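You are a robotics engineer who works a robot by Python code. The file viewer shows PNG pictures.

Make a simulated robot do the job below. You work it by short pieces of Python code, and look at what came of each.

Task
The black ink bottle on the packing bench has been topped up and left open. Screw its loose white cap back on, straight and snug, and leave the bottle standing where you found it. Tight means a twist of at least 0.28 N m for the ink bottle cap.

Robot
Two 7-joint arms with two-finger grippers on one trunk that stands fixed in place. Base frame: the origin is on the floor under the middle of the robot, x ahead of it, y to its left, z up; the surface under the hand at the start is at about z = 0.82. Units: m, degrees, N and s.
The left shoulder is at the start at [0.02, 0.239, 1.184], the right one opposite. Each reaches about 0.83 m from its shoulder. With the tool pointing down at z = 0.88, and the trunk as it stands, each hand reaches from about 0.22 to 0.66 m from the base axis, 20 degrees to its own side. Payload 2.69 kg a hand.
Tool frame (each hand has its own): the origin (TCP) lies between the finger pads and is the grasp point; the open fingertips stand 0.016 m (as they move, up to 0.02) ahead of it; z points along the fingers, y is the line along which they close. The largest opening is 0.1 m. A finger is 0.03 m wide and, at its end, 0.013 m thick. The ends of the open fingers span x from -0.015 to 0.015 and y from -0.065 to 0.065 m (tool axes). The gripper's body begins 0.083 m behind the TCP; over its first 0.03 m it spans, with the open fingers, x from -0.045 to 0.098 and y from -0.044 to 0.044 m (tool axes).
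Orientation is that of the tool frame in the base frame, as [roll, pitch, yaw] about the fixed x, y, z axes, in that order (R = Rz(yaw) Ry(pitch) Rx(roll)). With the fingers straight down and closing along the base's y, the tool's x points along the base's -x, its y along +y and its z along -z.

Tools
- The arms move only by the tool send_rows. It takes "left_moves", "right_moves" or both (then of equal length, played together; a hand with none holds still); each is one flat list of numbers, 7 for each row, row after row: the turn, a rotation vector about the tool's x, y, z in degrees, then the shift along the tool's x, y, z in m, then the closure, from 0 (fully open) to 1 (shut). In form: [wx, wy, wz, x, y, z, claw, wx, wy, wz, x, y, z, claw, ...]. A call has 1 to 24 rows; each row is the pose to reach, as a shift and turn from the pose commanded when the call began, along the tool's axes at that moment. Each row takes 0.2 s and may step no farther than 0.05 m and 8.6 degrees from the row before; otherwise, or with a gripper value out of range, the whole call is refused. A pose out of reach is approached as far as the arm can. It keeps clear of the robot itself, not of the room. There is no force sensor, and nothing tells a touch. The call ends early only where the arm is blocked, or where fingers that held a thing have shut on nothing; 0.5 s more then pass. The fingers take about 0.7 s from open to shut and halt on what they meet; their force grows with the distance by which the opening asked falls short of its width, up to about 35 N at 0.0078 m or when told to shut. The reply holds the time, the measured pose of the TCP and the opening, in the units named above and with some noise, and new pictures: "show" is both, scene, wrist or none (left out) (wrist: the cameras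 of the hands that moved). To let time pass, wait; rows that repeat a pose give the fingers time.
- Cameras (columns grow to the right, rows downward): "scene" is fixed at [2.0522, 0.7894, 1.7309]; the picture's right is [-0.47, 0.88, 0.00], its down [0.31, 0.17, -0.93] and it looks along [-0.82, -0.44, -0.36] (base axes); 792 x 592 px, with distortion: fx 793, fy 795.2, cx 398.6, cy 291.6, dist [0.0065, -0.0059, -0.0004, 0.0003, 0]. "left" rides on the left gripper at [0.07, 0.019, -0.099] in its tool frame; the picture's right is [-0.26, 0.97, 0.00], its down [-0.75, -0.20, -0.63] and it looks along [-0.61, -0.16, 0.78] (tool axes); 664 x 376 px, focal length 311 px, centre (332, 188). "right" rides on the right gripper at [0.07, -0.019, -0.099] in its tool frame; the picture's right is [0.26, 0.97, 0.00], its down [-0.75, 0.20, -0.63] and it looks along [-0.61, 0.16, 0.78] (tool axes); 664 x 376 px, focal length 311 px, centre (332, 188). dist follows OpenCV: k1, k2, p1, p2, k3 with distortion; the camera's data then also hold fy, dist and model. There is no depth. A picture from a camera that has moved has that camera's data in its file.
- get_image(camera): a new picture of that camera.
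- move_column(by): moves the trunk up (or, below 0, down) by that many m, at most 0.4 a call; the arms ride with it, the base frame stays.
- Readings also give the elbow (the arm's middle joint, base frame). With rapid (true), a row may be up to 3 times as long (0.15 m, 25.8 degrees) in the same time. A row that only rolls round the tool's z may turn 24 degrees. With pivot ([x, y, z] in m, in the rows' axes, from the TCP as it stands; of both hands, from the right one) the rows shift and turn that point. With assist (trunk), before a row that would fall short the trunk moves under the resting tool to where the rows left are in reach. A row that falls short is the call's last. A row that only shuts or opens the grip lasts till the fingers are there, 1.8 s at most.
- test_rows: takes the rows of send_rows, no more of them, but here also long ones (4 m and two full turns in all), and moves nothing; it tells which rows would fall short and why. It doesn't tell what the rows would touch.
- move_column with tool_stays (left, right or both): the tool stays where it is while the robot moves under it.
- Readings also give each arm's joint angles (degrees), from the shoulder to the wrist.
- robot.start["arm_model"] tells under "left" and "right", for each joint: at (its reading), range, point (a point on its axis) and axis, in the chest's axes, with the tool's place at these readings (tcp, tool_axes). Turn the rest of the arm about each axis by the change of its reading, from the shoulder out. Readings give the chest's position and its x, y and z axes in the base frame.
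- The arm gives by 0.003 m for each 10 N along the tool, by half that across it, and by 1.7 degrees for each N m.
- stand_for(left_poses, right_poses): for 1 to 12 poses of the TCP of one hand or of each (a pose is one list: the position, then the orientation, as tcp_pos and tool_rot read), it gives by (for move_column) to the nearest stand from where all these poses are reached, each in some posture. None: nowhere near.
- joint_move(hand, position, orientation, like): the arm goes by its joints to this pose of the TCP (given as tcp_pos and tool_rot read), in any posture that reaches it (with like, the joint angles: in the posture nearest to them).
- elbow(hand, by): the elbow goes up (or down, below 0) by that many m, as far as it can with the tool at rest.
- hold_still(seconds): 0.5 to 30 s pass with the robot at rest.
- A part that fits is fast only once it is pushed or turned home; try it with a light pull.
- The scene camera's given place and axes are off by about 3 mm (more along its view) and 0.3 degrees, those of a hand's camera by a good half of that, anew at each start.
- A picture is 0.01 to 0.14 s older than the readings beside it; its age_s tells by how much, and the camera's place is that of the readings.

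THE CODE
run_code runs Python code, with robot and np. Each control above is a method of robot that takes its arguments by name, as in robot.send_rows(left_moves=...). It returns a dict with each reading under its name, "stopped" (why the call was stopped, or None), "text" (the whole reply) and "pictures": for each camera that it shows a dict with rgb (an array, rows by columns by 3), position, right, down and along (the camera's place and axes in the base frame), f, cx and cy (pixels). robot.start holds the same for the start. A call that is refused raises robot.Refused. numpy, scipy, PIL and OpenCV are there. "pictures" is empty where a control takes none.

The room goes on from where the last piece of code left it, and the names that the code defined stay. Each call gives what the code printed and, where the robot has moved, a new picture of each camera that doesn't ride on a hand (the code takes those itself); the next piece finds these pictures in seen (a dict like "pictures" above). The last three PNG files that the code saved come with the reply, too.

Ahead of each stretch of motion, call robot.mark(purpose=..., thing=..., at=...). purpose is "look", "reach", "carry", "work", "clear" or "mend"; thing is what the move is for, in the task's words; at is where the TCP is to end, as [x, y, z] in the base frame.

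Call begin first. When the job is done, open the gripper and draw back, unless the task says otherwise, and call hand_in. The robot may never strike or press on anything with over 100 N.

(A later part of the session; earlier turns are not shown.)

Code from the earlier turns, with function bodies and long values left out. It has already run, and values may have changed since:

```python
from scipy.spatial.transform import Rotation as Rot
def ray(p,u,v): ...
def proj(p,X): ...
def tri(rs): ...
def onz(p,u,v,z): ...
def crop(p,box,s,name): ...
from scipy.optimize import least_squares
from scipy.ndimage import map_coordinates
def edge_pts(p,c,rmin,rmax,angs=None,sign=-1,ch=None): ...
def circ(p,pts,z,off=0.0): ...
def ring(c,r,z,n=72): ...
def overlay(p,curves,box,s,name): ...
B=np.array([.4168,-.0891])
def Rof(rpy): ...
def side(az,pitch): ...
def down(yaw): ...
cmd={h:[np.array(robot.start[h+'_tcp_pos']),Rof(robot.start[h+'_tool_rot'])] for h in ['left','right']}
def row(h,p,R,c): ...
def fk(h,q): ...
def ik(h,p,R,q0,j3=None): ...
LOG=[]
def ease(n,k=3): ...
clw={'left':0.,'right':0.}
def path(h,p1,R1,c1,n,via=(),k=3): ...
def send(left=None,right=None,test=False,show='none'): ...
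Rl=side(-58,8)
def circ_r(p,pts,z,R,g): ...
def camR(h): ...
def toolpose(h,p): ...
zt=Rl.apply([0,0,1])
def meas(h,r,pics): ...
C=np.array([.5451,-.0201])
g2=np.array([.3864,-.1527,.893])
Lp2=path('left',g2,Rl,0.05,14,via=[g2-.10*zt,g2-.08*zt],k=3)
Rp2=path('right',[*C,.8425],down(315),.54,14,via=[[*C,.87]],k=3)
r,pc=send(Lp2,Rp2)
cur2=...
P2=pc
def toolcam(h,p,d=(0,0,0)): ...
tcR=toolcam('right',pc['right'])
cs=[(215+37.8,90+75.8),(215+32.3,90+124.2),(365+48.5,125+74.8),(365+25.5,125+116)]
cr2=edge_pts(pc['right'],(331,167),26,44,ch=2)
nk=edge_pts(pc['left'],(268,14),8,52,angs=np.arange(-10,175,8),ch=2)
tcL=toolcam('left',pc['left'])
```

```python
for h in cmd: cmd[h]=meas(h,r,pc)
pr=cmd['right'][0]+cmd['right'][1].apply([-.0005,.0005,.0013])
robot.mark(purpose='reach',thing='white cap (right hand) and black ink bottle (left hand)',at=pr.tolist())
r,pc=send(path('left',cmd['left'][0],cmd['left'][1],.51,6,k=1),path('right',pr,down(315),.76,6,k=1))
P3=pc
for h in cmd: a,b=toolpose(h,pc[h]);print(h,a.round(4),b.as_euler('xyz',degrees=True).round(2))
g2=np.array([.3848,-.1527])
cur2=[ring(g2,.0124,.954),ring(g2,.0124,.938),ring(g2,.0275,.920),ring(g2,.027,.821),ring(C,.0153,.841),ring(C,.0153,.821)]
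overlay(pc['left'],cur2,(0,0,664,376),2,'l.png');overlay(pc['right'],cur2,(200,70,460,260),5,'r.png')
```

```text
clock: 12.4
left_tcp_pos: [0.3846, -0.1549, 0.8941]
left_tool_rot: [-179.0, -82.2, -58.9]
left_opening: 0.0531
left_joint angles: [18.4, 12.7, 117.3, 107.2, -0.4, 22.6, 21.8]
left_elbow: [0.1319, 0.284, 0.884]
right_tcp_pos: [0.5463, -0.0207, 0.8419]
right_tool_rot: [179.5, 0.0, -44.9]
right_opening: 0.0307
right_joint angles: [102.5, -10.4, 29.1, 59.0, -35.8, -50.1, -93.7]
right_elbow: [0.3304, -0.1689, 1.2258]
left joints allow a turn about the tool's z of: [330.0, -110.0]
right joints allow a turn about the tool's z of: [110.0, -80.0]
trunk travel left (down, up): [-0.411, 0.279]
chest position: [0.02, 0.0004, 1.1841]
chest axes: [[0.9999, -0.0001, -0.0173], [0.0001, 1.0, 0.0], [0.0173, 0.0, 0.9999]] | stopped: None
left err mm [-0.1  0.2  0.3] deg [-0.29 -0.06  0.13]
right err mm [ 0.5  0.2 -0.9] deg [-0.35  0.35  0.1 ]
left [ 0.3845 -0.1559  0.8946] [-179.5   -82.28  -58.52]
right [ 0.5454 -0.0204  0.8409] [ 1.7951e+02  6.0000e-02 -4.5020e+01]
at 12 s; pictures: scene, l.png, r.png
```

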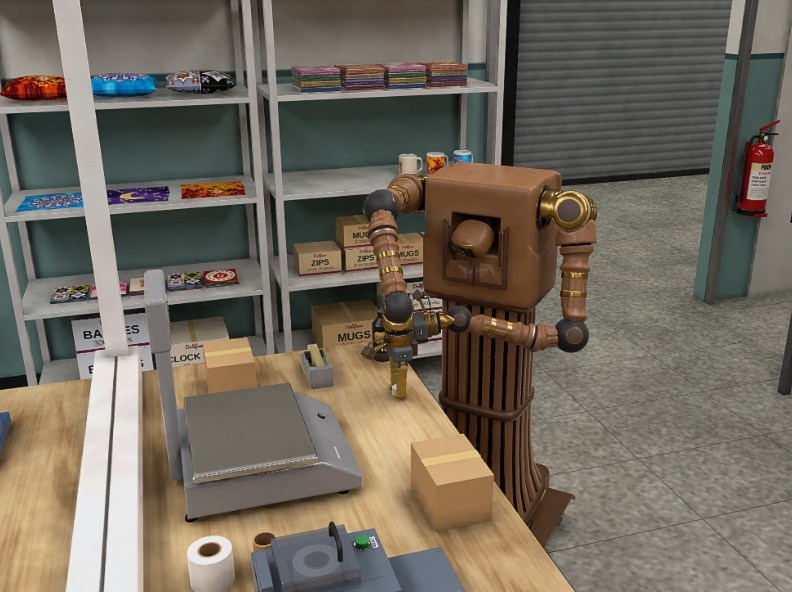

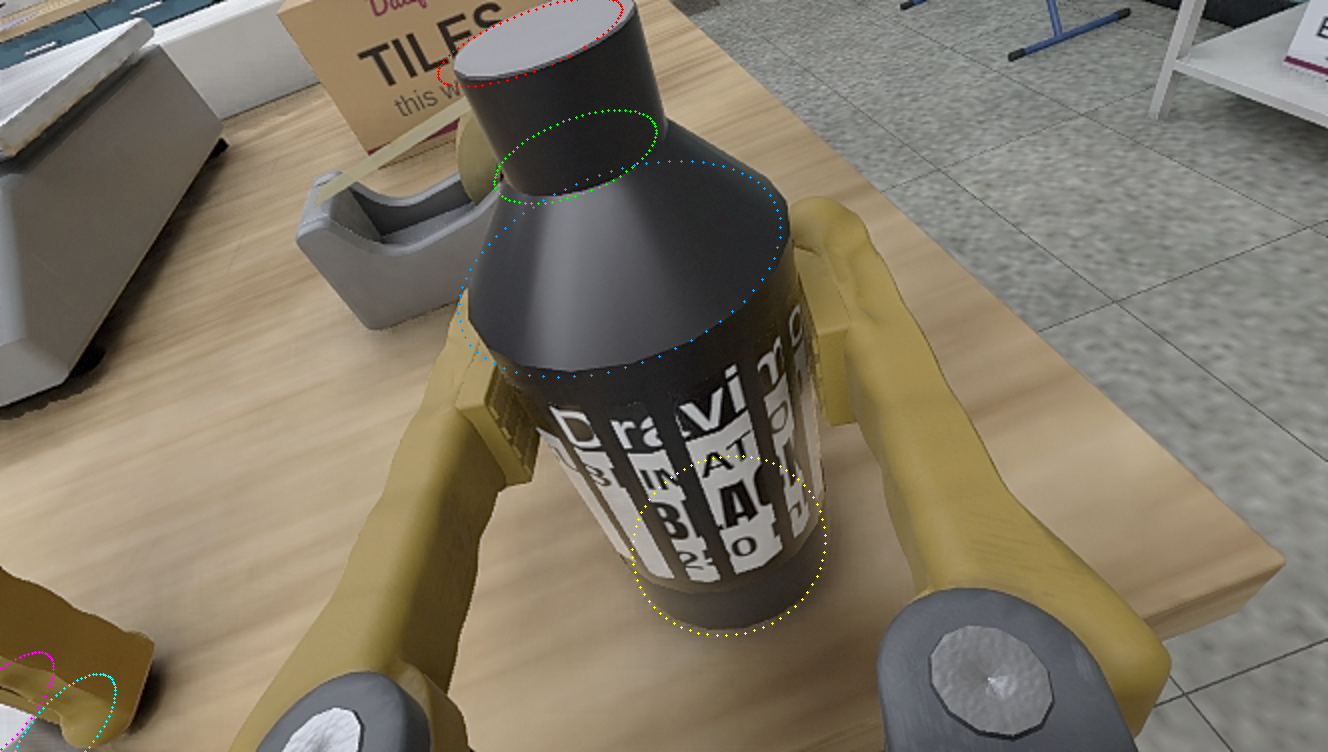

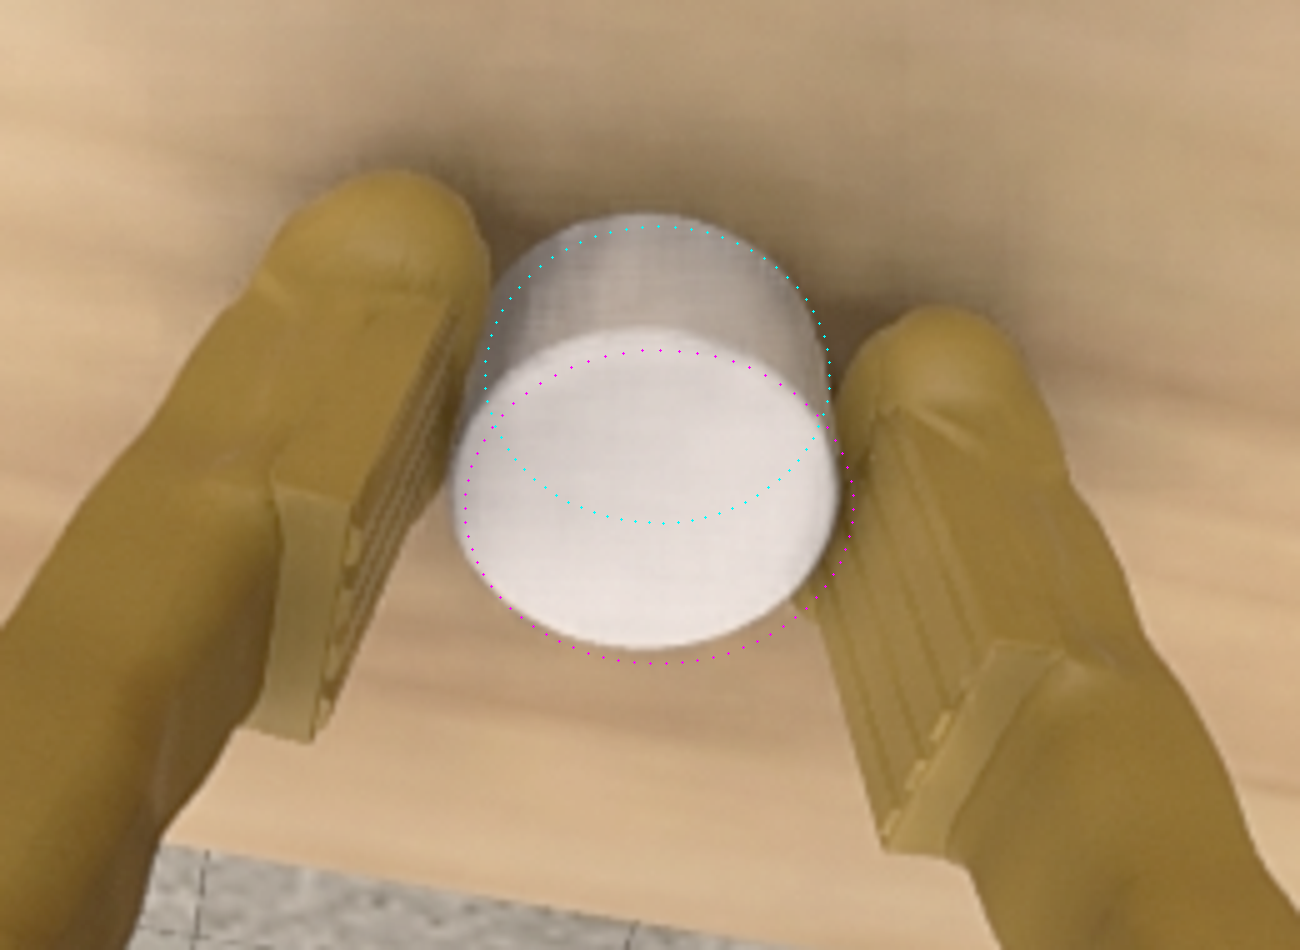

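```python
p0=cmd['left'][0].copy(); p1=p0+[*(B-np.array([.3848,-.1535])),0]
Lp3=path('left',p1,cmd['left'][1],.54,13,via=[p0+[0,0,.012],p1+[0,0,.012]],k=3)
Lp3=[(p,R,.54) for p,R,c in Lp3]
pr1=np.array([.50,-.045,.99])
Rp3=path('right',pr1,down(335),.76,13,via=[[*C,.96]],k=3)
t=send(Lp3,Rp3,test=True);print(t)
if 'every row' in t:
    robot.mark(purpose='mend',thing='black ink bottle',at=p1.tolist())
    r,pc=send(Lp3,Rp3);P4=pc
    for h in cmd: a,b=toolpose(h,pc[h]);print(h,a.round(4),b.as_euler('xyz',degrees=True).round(2))
    cur=[ring(B,.0124,.954),ring(B,.0124,.938),ring(B,.0275,.920),ring(B,.027,.821)]
    overlay(pc['left'],cur,(0,0,664,376),2,'l.png');overlay(pc['right'],cur,(0,0,664,376),2,'r.png')
```

```text
every row is in reach
clock: 15.6
left_tcp_pos: [0.4184, -0.0902, 0.8955]
left_tool_rot: [179.8, -82.4, -58.0]
left_opening: 0.0524
left_joint angles: [24.1, 24.3, 117.3, 109.3, 7.5, 16.5, 24.4]
left_elbow: [0.1573, 0.351, 0.9138]
right_tcp_pos: [0.4995, -0.044, 0.9868]
right_tool_rot: [179.6, -0.4, -25.0]
right_opening: 0.0307
right_joint angles: [126.7, -0.6, 36.5, 84.5, -37.2, -53.5, -106.8]
right_elbow: [0.2929, -0.2176, 1.3569]
left joints allow a turn about the tool's z of: [340.0, -210.0]
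right joints allow a turn about the tool's z of: [110.0, -70.0]
trunk travel left (down, up): [-0.411, 0.279]
chest position: [0.02, 0.0005, 1.1841]
chest axes: [[0.9999, 0.0, -0.0173], [0.0, 1.0, -0.0001], [0.0173, 0.0001, 0.9999]] | stopped: None
left err mm [1.7 0.5 1.7] deg [-0.54 -0.02 -0.16]
right err mm [-0.5  1.  -3.2] deg [-0.53 -0.19 -0.  ]
left [ 0.4189 -0.0902  0.8941] [179.26 -82.28 -57.74]
right [ 0.4997 -0.0438  0.989 ] [179.7   -0.42 -25.2 ]
at 16 s; pictures: scene, l.png, r.png
```

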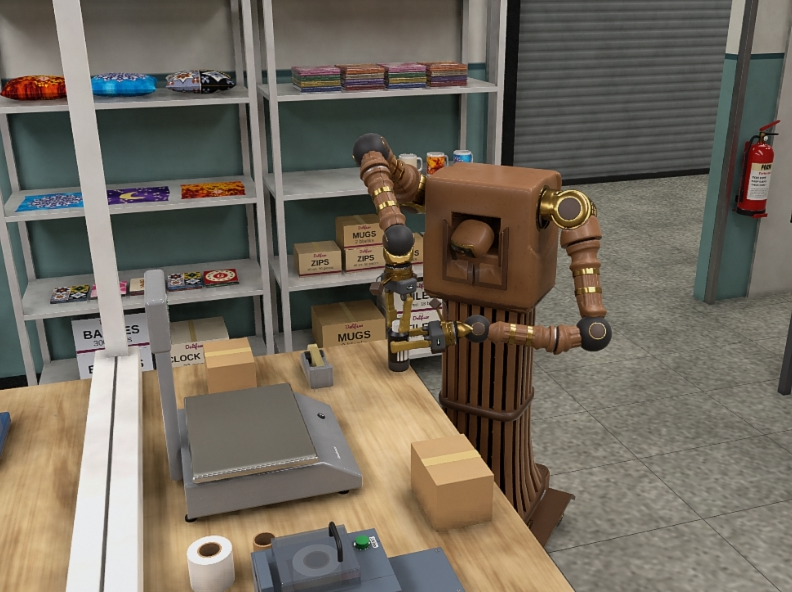

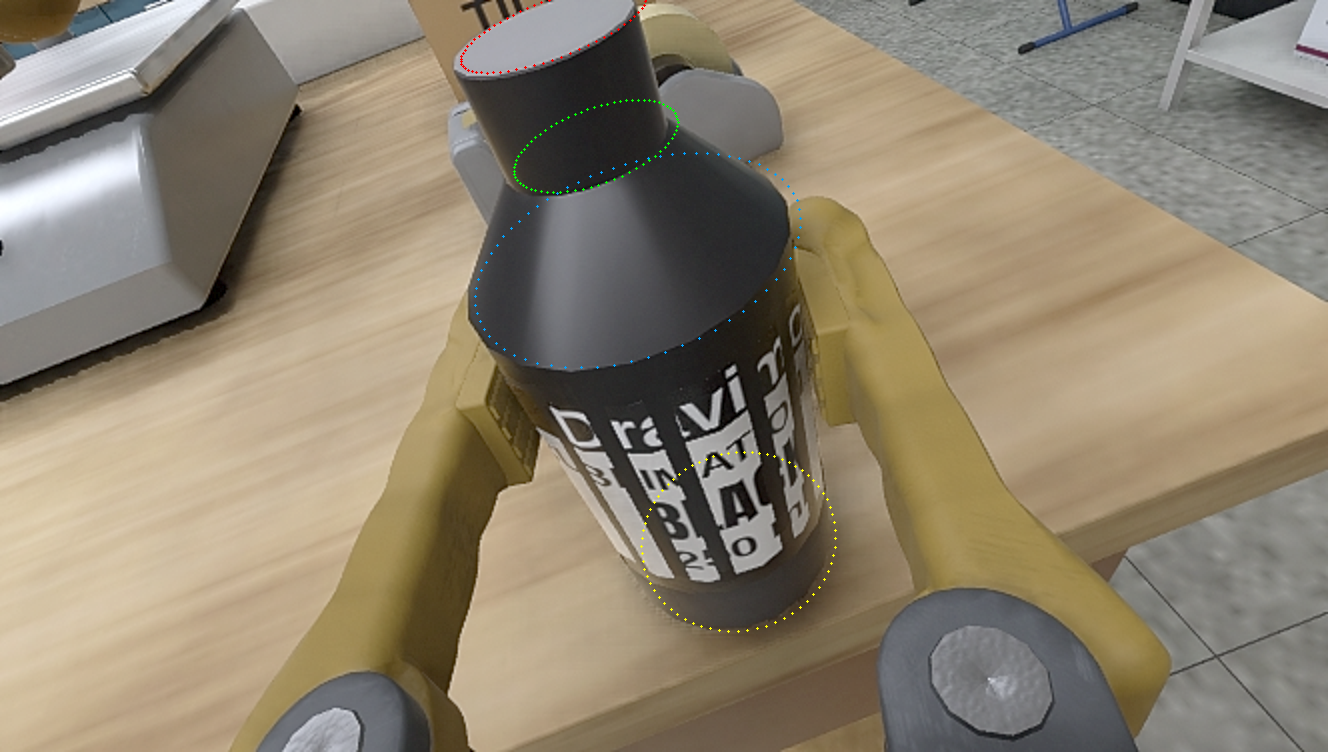

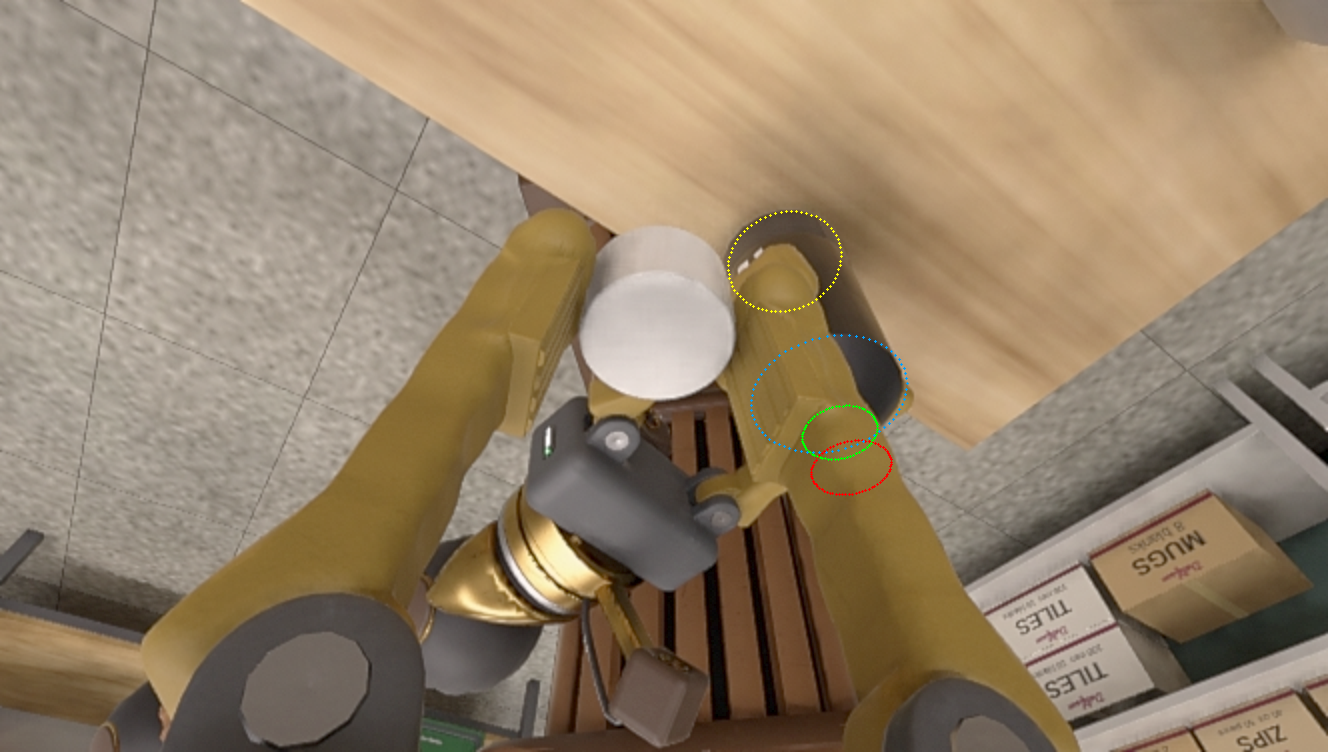

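```python
Bn=np.array([.4183,-.0887])
for y1 in (350,360):
    pa=[(np.array([*Bn,.988]),down(y1),.76),(np.array([*Bn,.962]),down(y1),.76)]+[(np.array([*Bn,.958]),down(y),.76) for y in np.arange(y1-20,15,-20)]
    print(y1,len(pa),send(None,pa,test=True))
from scipy.spatial import ConvexHull
def capmodel(q,r=.0153,h=.02):
    R=Rot.from_rotvec([q[3],q[4],0],degrees=True);c=np.array(q[:3])
    return c+R.apply(ring((0,0),r,0,120)),c+R.apply(ring((0,0),r,h,120))
tcR=toolcam('right',pc['right'])
overlay(tcR,capmodel([.0006,-.0012,.0011,0,0]),(270,95,390,215),8,'a.png')
overlay(toolcam('right',P2['right']),capmodel([-.0008,-.0001,.003,0,0]),(270,95,390,215),8,'b.png')
crop(seen['scene'],(360,270,460,380),9,'s.png')
```

```text
350 18 right hand would fall short: row 12, 13, 14, 15, 16 (row 12: joint 7 at its end (1 is at the shoulder); short by 0.0 m and 81.0 degrees; another posture of the arm reaches the last pose; with assist the robot looks for a place from which the rows are in reach)
360 19 right hand would fall short: row 13, 14, 15, 16, 17 (row 13: joint 7 at its end (1 is at the shoulder); short by 0.0 m and 72.0 degrees; another posture of the arm reaches the last pose; with assist the robot looks for a place from which the rows are in reach)
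at 16 s; pictures: scene, a.png, b.png, s.png
```

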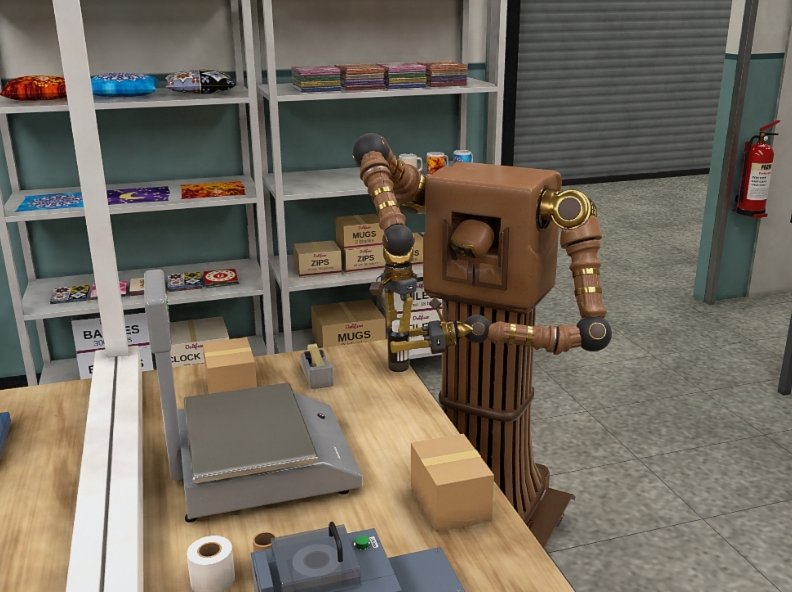

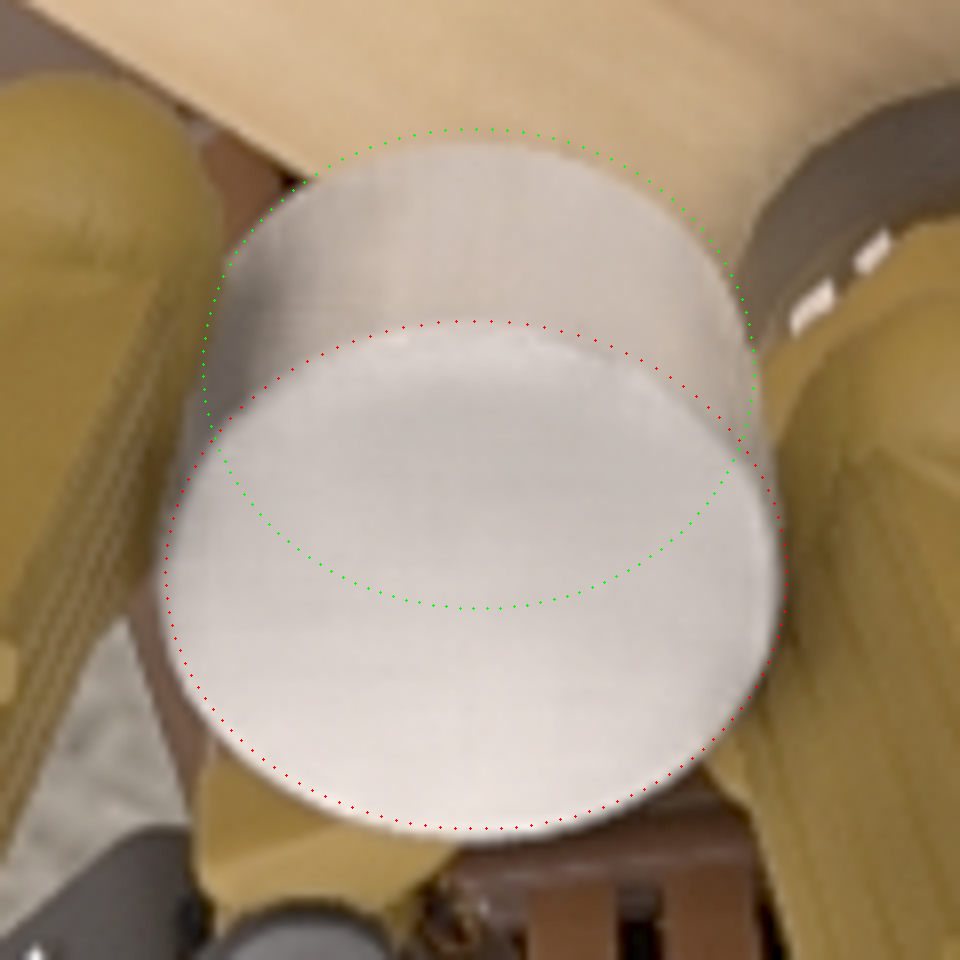

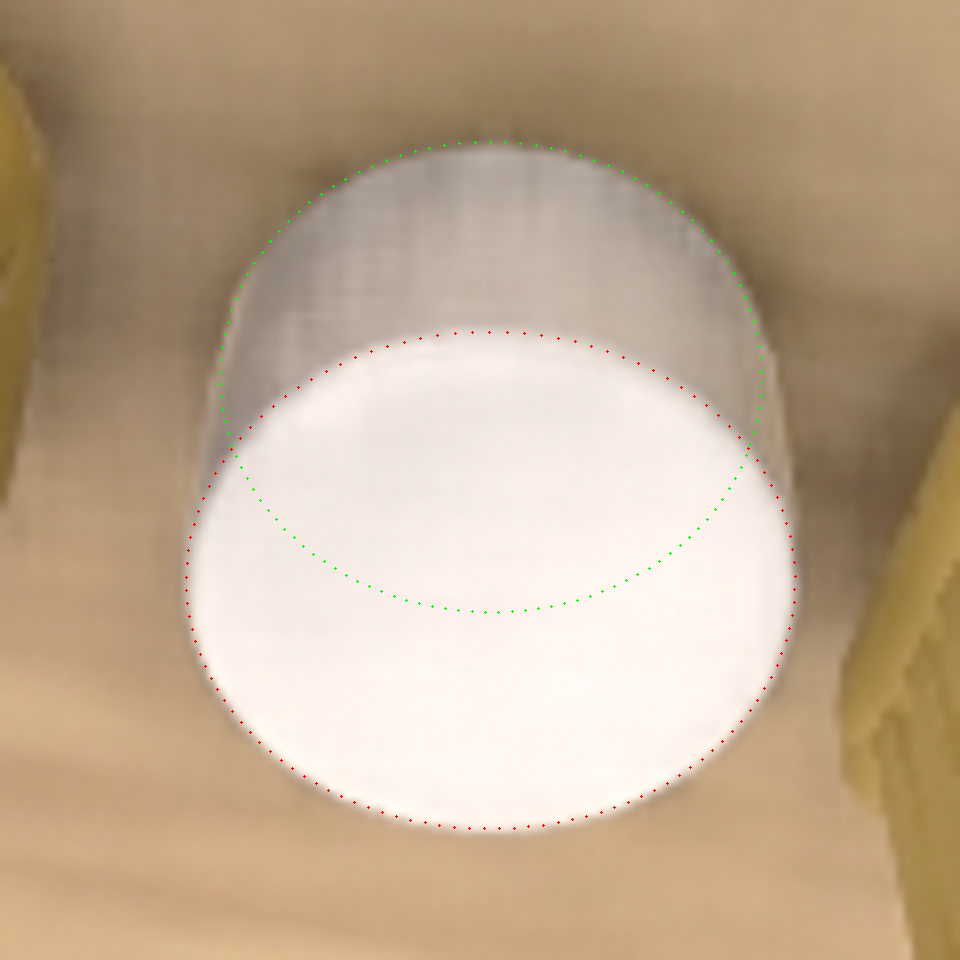

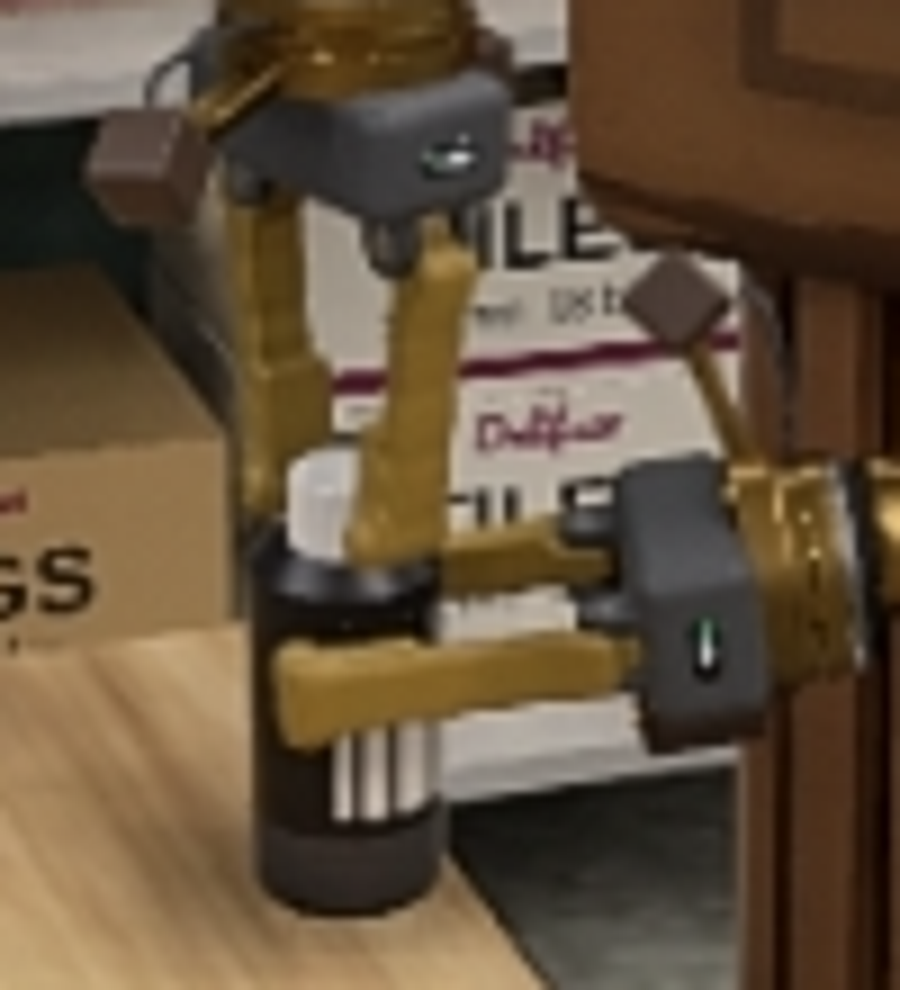

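```python
def fitcap(p,q0,top_a,bot_a,free=(0,1,2,3,4),h=.02):
    tc=toolcam('right',p); g=p['rgb'][...,2].astype(float); q=np.array(q0,float)
    for it in range(3):
        T,Bo=[proj(tc,c) for c in capmodel(q,h=h)]; obs=[]
        for k,(Cv,ar) in enumerate(((T,top_a),(Bo,bot_a))):
            c=Cv.mean(0)
            for i in range(1,119):
                a=np.degrees(np.arctan2(*(Cv[i]-c)[::-1]))%360
                if not any(lo<=a<=hi for lo,hi in ar): continue
                t=Cv[i+1]-Cv[i-1];n=np.array([t[1],-t[0]]);n/=np.linalg.norm(n);n*=np.sign(n@(Cv[i]-c))
                s=np.arange(-3,3,.05);pts=Cv[i]+s[:,None]*n-.5
                d=-np.gradient(map_coordinates(g,[pts[:,1],pts[:,0]],order=3));obs.append((k,i,n,Cv[i]+s[d.argmax()]*n))
        def f(x):
            qq=q.copy();qq[list(free)]=x;M=[proj(tc,c) for c in capmodel(qq,h=h)];return [(M[k][i]-o)@n for k,i,n,o in obs]
        s=least_squares(f,q[list(free)],loss='soft_l1',f_scale=.3,x_scale=np.array([.001,.001,.001,1,1])[list(free)]);q[list(free)]=s.x
    return (q*[1000,1000,1000,1,1]).round(2),np.std(s.fun).round(2)
for PP,q0 in ((P2,[-.0008,-.0001,.003,0,0]),(P3,[.0006,-.0012,.0011,0,0]),(P4,[.0006,-.0012,.0011,0,0])):
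    print(fitcap(PP['right'],q0,[(0,360)],[(205,335)]))
for z in (1.05,.98,.965,.958):
    pa=[(np.array([*Bn,max(z,.988)]),down(350),.76),(np.array([*Bn,z]),down(350),.76)]+[(np.array([*Bn,z]),down(y),.76) for y in np.arange(330,15,-20)]
    print(z,len(pa),send(None,pa,test=True))
```

```text
(array([-0.98, -0.03,  3.23, -0.51, -0.51]), np.float64(0.33))
(array([-0.07, -1.37,  1.37, -0.01, -0.94]), np.float64(0.35))
(array([ 0.04, -1.44,  1.15, -0.1 , -1.  ]), np.float64(0.39))
1.05 18 right hand would fall short: row 12, 13, 14, 15, 16 (row 12: joint 7 at its end (1 is at the shoulder); short by 0.0 m and 81.0 degrees; another posture of the arm reaches the last pose; with assist the robot looks for a place from which the rows are in reach)
0.98 18 right hand would fall short: row 12, 13, 14, 15, 16 (row 12: joint 7 at its end (1 is at the shoulder); short by 0.0 m and 81.0 degrees; another posture of the arm reaches the last pose; with assist the robot looks for a place from which the rows are in reach)
0.965 18 right hand would fall short: row 12, 13, 14, 15, 16 (row 12: joint 7 at its end (1 is at the shoulder); short by 0.0 m and 81.0 degrees; another posture of the arm reaches the last pose; with assist the robot looks for a place from which the rows are in reach)
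0.958 18 right hand would fall short: row 12, 13, 14, 15, 16 (row 12: joint 7 at its end (1 is at the shoulder); short by 0.0 m and 81.0 degrees; another posture of the arm reaches the last pose; with assist the robot looks for a place from which the rows are in reach)
at 16 s; pictures: scene
```

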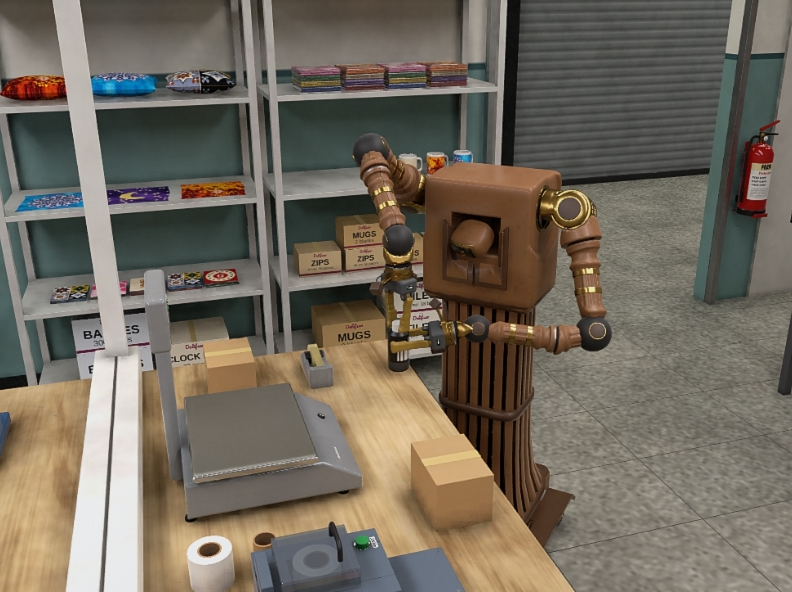

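```python
def rows(h,pa):
    out=[];prev=np.zeros(3)
    for p,R,c in pa:
        w=np.array(row(h,p,R,c));v=w[:3];n=np.linalg.norm(v)
        if n>1e-6:
            v2=v/n*(n-360)
            if np.linalg.norm(v2-prev)<np.linalg.norm(v-prev): w[:3]=v2
        prev=w[:3].copy();out+=w.tolist()
    return out
def report(r):
    print(r['text'],'| stopped:',r['stopped'])
    pics={c:robot.get_image(camera=c)['pictures'][c] for c in ('left','right')}
    LOG.append((r,pics,{h:list(cmd[h]) for h in cmd}))
    for h in cmd:
        a,b=toolpose(h,pics[h]);m=meas(h,r,pics)
        print(h,'cam',a.round(4),b.as_euler('xyz',degrees=True).round(2),'err mm',((m[0]-cmd[h][0])*1000).round(1),'deg',(m[1]*cmd[h][1].inv()).as_rotvec(degrees=True).round(2))
    return r,pics
def send(left=None,right=None,test=False):
    kw={h+'_moves':rows(h,pa) for h,pa in (('left',left),('right',right)) if pa}
    if test: return robot.test_rows(**kw)['text']
    r=robot.send_rows(**kw)
    for h,pa in (('left',left),('right',right)):
        if pa: cmd[h]=[np.array(pa[-1][0]),pa[-1][1]]; clw[h]=pa[-1][2]
    return report(r)
for y1 in (350,365,375):
    z=.958
    pa=[(np.array([*Bn,max(z,.988)]),down(y1),.76),(np.array([*Bn,z]),down(y1),.76)]+[(np.array([*Bn,z]),down(y),.76) for y in np.arange(330,15,-20)]
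    print(y1,len(pa),send(None,pa,test=True))
```

```text
350 18 every row is in reach
365 18 every row is in reach
375 18 every row is in reach
at 16 s; pictures: scene
```

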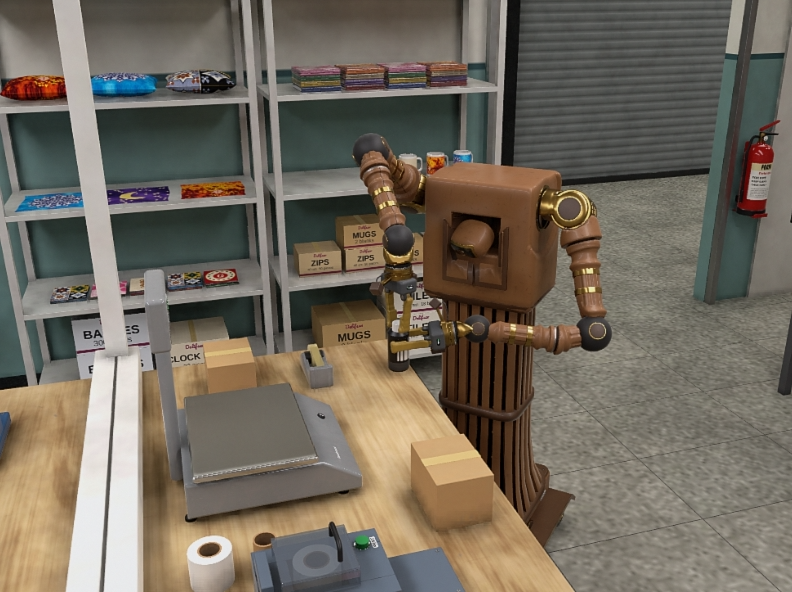

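```python
cmd['right']=meas('right',r,pc)
tgt=np.array([*Bn,.984])
robot.mark(purpose='carry',thing='white cap',at=tgt.tolist())
r,pc=send(None,path('right',tgt,down(368),.76,10,via=[[.425,-.085,.997]],k=3));P5=pc
cur=[ring(Bn,.0124,.954),ring(Bn,.0124,.938),ring(Bn,.0275,.920),ring(Bn,.027,.821)]
overlay(pc['left'],cur,(0,0,664,376),2,'l.png');overlay(pc['right'],cur,(230,30,430,220),5,'r.png')
crop(robot.get_image(camera='scene')['pictures']['scene'],(360,270,460,380),9,'s.png')
```

```text
clock: 18.0
left_tcp_pos: [0.4184, -0.0902, 0.8955]
left_tool_rot: [179.6, -82.4, -58.0]
left_opening: 0.0524
left_joint angles: [24.1, 24.3, 117.3, 109.2, 7.5, 16.5, 24.4]
left_elbow: [0.1573, 0.351, 0.9138]
right_tcp_pos: [0.4187, -0.0894, 0.9854]
right_tool_rot: [-179.9, 0.0, 7.9]
right_opening: 0.0307
right_joint angles: [133.3, 10.8, 38.7, 109.5, -50.7, -46.2, -125.6]
right_elbow: [0.2698, -0.2813, 1.3886]
right joints allow a turn about the tool's z of: [170.0, -50.0]
trunk travel left (down, up): [-0.411, 0.279]
chest position: [0.02, 0.0004, 1.1844]
chest axes: [[0.9999, 0.0, -0.0172], [0.0, 1.0, 0.0], [0.0172, 0.0, 0.9999]] | stopped: None
left cam [ 0.4189 -0.0902  0.8941] [179.13 -82.27 -57.59] err mm [2.  0.5 1. ] deg [-0.52  0.06 -0.39]
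right cam [ 0.418  -0.0887  0.9847] [-179.88   -0.      7.86] err mm [ 0.1 -0.3  1. ] deg [ 0.11  0.01 -0.12]
at 18 s; pictures: scene, l.png, r.png, s.png
```

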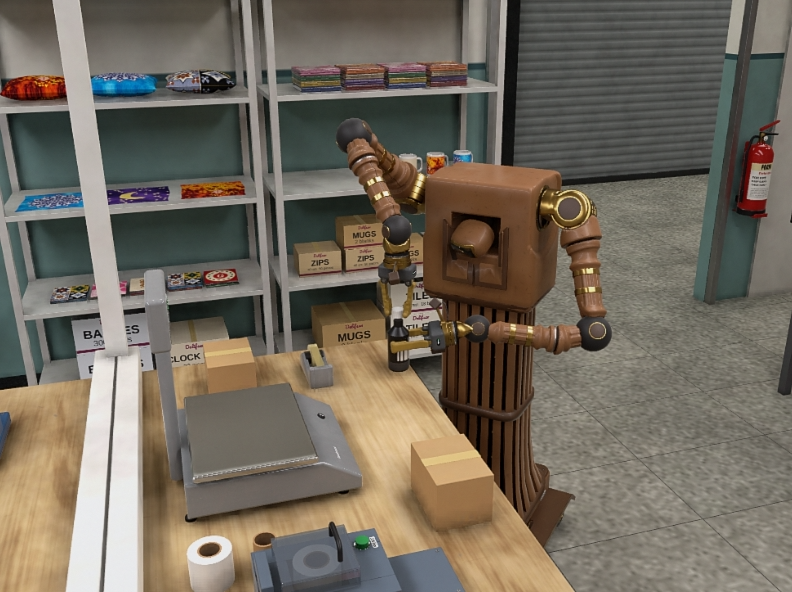

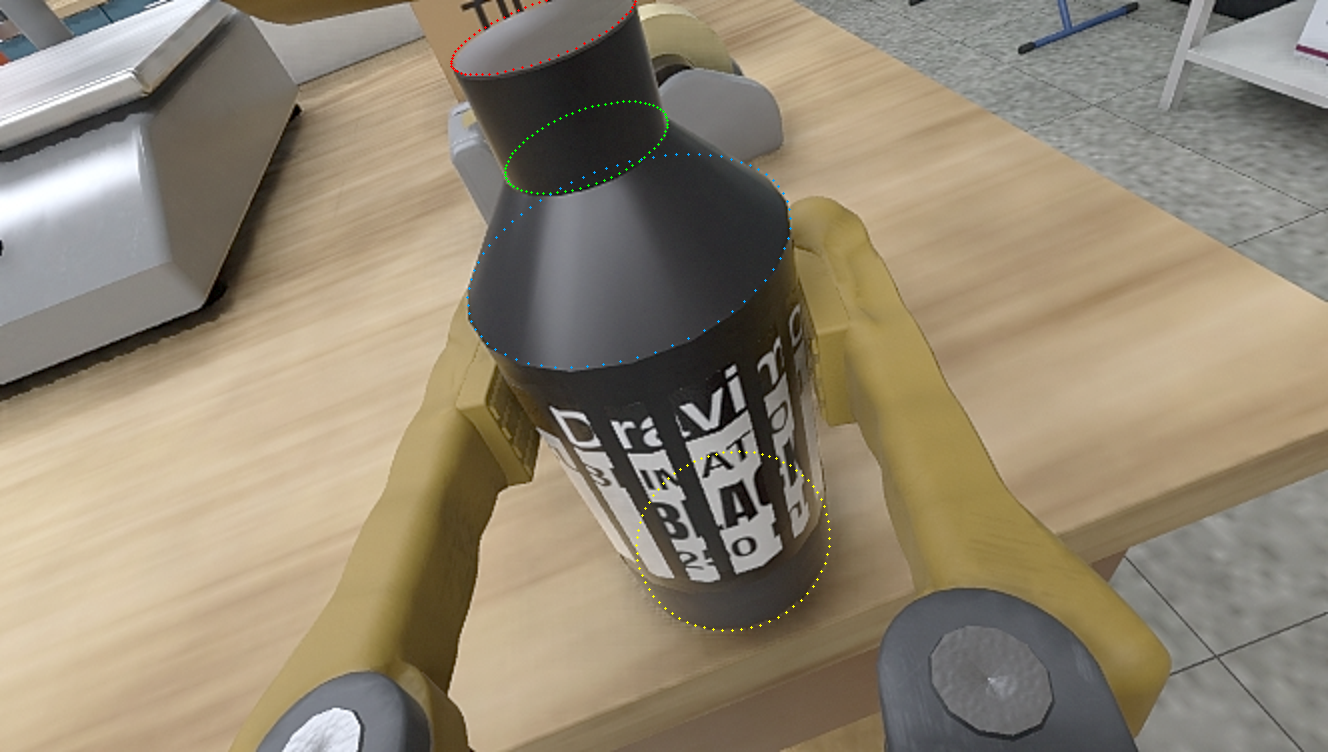

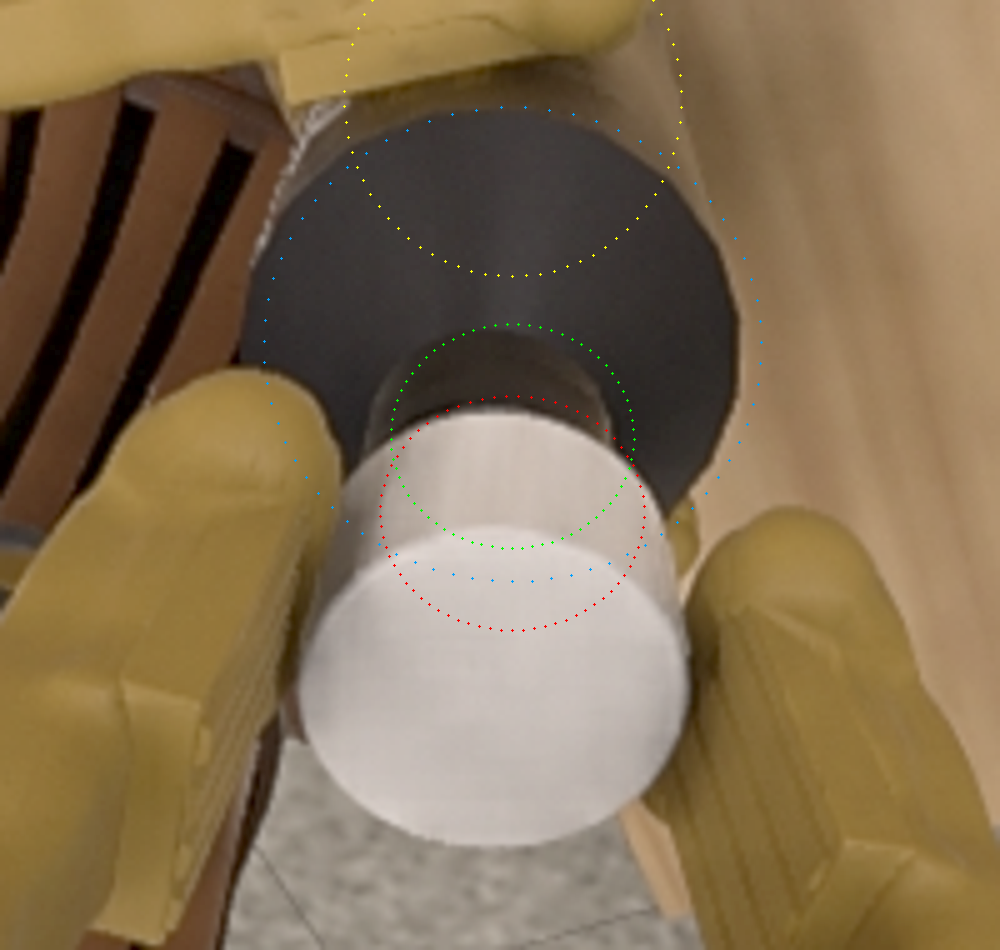

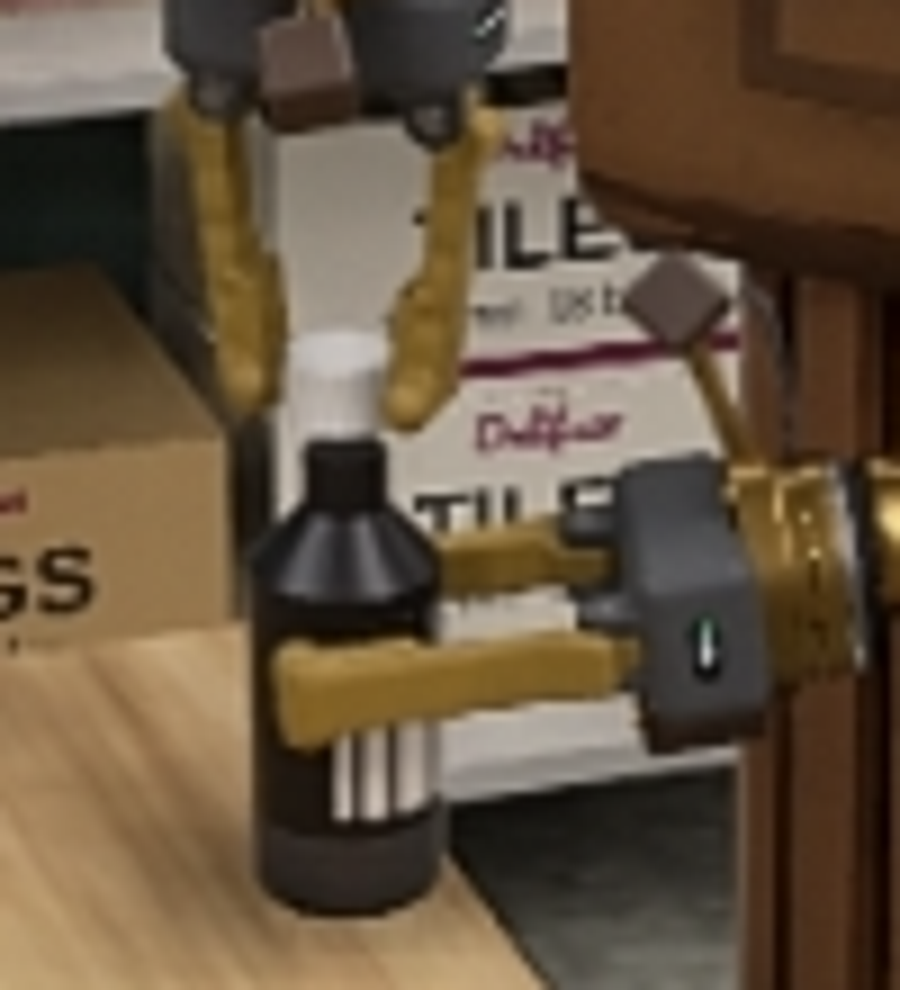

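```python
def avgpic(c,n=6):
    ps=[robot.get_image(camera=c)['pictures'][c] for _ in range(n)]
    return dict(ps[-1],rgb=np.mean([p['rgb'] for p in ps],0).round().astype(np.uint8))
pr_=avgpic('right');ps_=avgpic('scene')
tcR=toolcam('right',pr_)
print(fitcap(pr_,[0,-.0014,.0012,0,0],[(0,360)],[(205,335)]))
print(fitcap(pr_,[0,-.0014,.0012,0,0],[(0,200),(340,360)],[(205,335)],free=(0,1,2)))
sh=edge_pts(pr_,(328,98),42,56,angs=np.r_[np.arange(-140,35,5)],sign=1,ch=0)
for z in (.062,.064,.066,.068): print(z,circ(tcR,sh,z,.5))
o=(-.0008,-.0022)
overlay(tcR,[ring(o,.0124,.031),ring(o,.0124,.047),ring(o,.0275,.065),*capmodel([0,-.0014,.0012,0,0])],(260,40,400,210),7,'r.png')
crop(ps_,(376,276,420,346),16,'s.png')
print(ps_['rgb'][311:315,382:415].mean(0).round().astype(int).T)
print(ps_['rgb'][321:325,382:415].mean(0).round().astype(int).T[1])
```

```text
(array([ 0.08, -1.42,  1.18,  0.15, -0.65]), np.float64(0.5))
(array([-0.06, -1.42,  1.21,  0.  ,  0.  ]), np.float64(0.44))
0.062 (array([-0.00085926, -0.00462755,  0.02964925]), np.float64(0.0011324115740131585))
0.064 (array([-0.0017397 , -0.00445103,  0.03001746]), np.float64(0.001146498467111499))
0.066 (array([-0.00262015, -0.0042745 ,  0.03038567]), np.float64(0.0011605854057148751))
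0.068 (array([-0.00350058, -0.00409796,  0.03075387]), np.float64(0.0011746722116556289))
[[ 61  65  85 113 130 134 128  89  80 126 170 173 180 183 186 181 177 162
  148 127 123 125 145 150 146 140 120 114 127 152 155 156 150]
 [ 49  52  67  90 102 106 102  68  63 112 160 164 170 175 178 173 169 154
  140 116 108 102 116 120 116 110  92  88 104 132 134 135 131]
 [ 32  32  38  49  55  57  56  29  33  93 148 155 162 167 170 166 162 147
  133 105  84  63  65  63  59  55  42  47  76 116 127 130 125]]
[116 118 120  61  22  26  27  23  86 174 178 124  26  21  25  26  25  23
  21  15  37 145 172 171 171 175 175 175 172 168 167 155 164]
at 18 s; pictures: r.png, s.png
```

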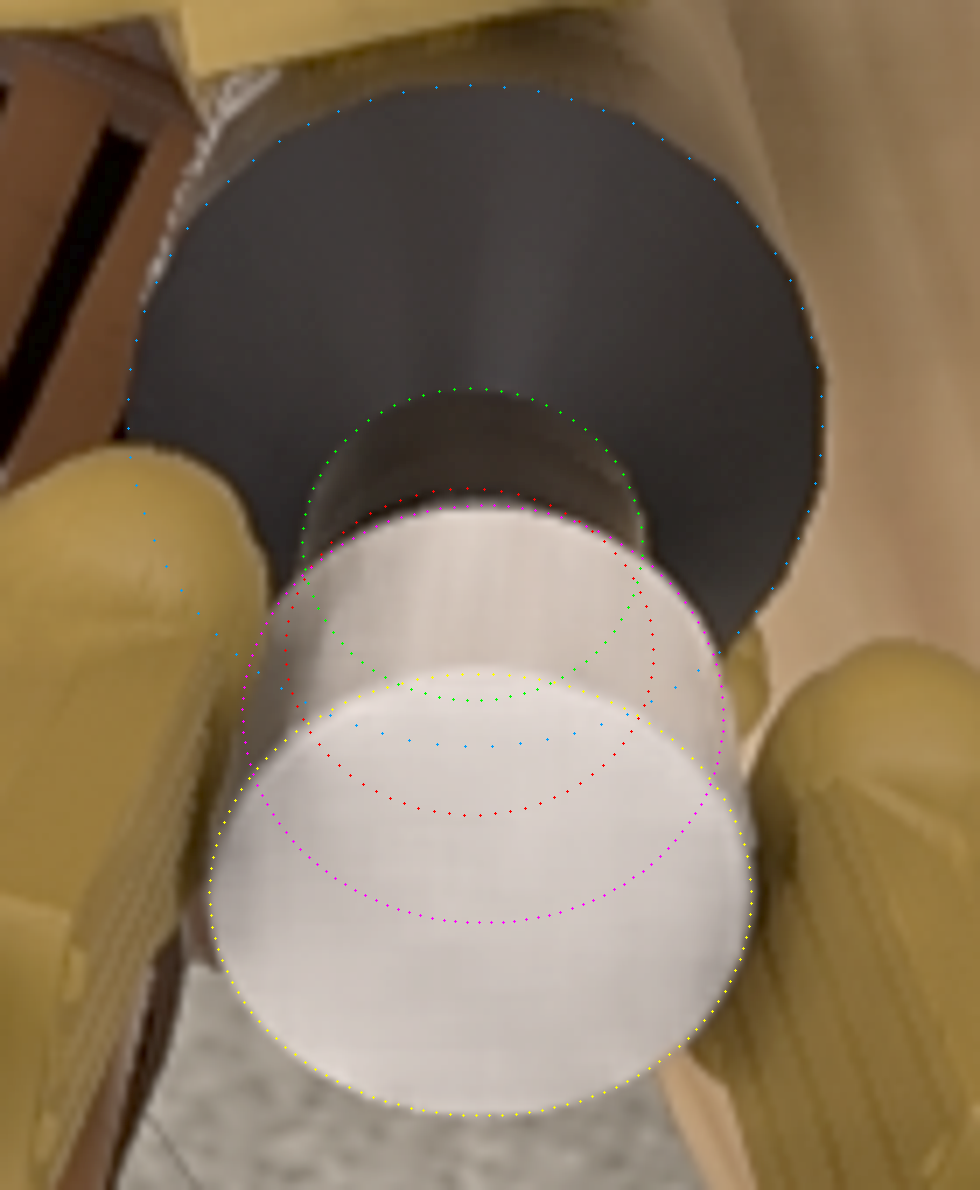

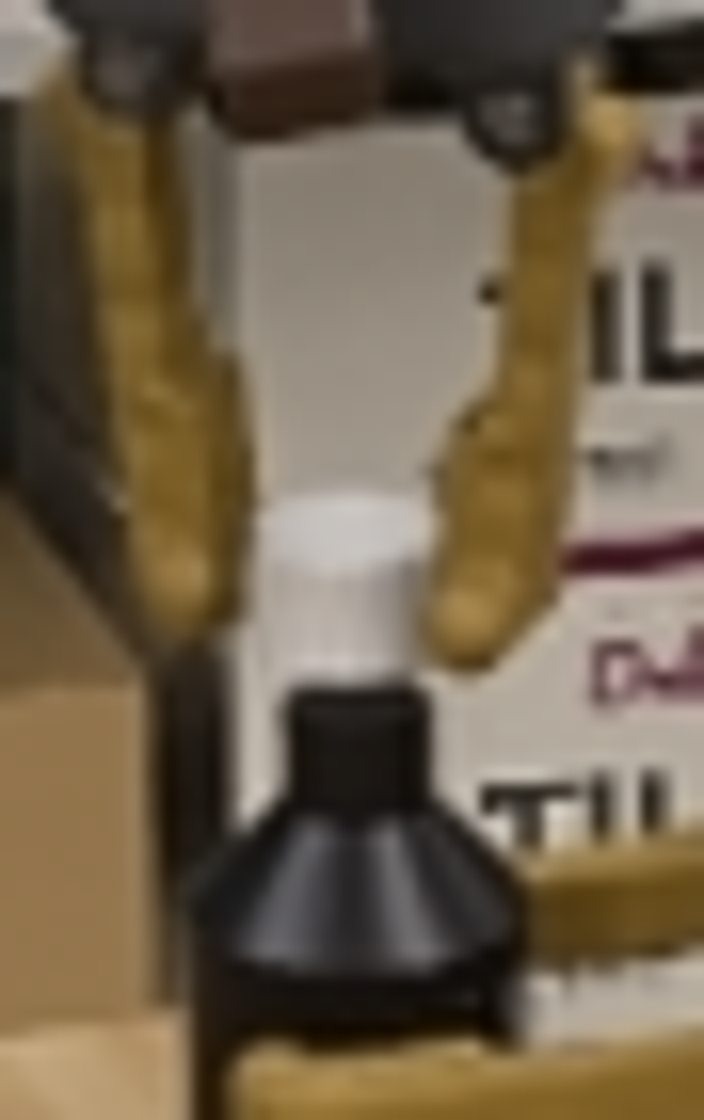

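```python
cmd['right']=meas('right',r,pc)
tgt=cmd['right'][0]+cmd['right'][1].apply([-.0008,-.0011,.0085])
robot.mark(purpose='carry',thing='white cap',at=tgt.tolist())
r,pc=send(None,path('right',tgt,cmd['right'][1],.76,4,k=1));P6=pc
tcR=toolcam('right',pc['right']);o=(0,-.0014)
overlay(tcR,[ring(o,.0124,.0225),ring(o,.0124,.0385),ring(o,.0275,.0565),*capmodel([0,-.0014,.0012,0,0])],(260,40,400,210),7,'r.png')
overlay(pc['left'],[ring(Bn,.0124,.9536),ring(Bn,.0153,.9555)],(170,0,370,120),6,'l.png')
crop(avgpic('scene'),(376,286,420,346),16,'s.png')
```

```text
clock: 19.1
left_tcp_pos: [0.4184, -0.0901, 0.8955]
left_tool_rot: [179.5, -82.4, -58.0]
left_opening: 0.0524
left_joint angles: [24.1, 24.3, 117.3, 109.2, 7.5, 16.5, 24.4]
left_elbow: [0.1573, 0.351, 0.9138]
right_tcp_pos: [0.4177, -0.0882, 0.9759]
right_tool_rot: [-179.9, 0.0, 7.9]
right_opening: 0.0307
right_joint angles: [132.5, 10.1, 38.0, 109.7, -51.4, -44.8, -124.9]
right_elbow: [0.2728, -0.2766, 1.3829]
right joints allow a turn about the tool's z of: [170.0, -50.0]
trunk travel left (down, up): [-0.411, 0.279]
chest position: [0.0199, 0.0005, 1.1844]
chest axes: [[0.9999, 0.0, -0.0172], [0.0, 1.0, -0.0001], [0.0172, 0.0001, 0.9999]] | stopped: None
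left cam [ 0.4189 -0.0902  0.8941] [179.09 -82.28 -57.54] err mm [2.  0.5 1. ] deg [-0.53  0.07 -0.43]
right cam [ 0.4171 -0.0887  0.9762] [-1.7988e+02 -6.0000e-02  7.9600e+00] err mm [-0.  -0.4 -0.5] deg [ 0.   -0.03  0.05]
at 19 s; pictures: scene, r.png, l.png, s.png
```

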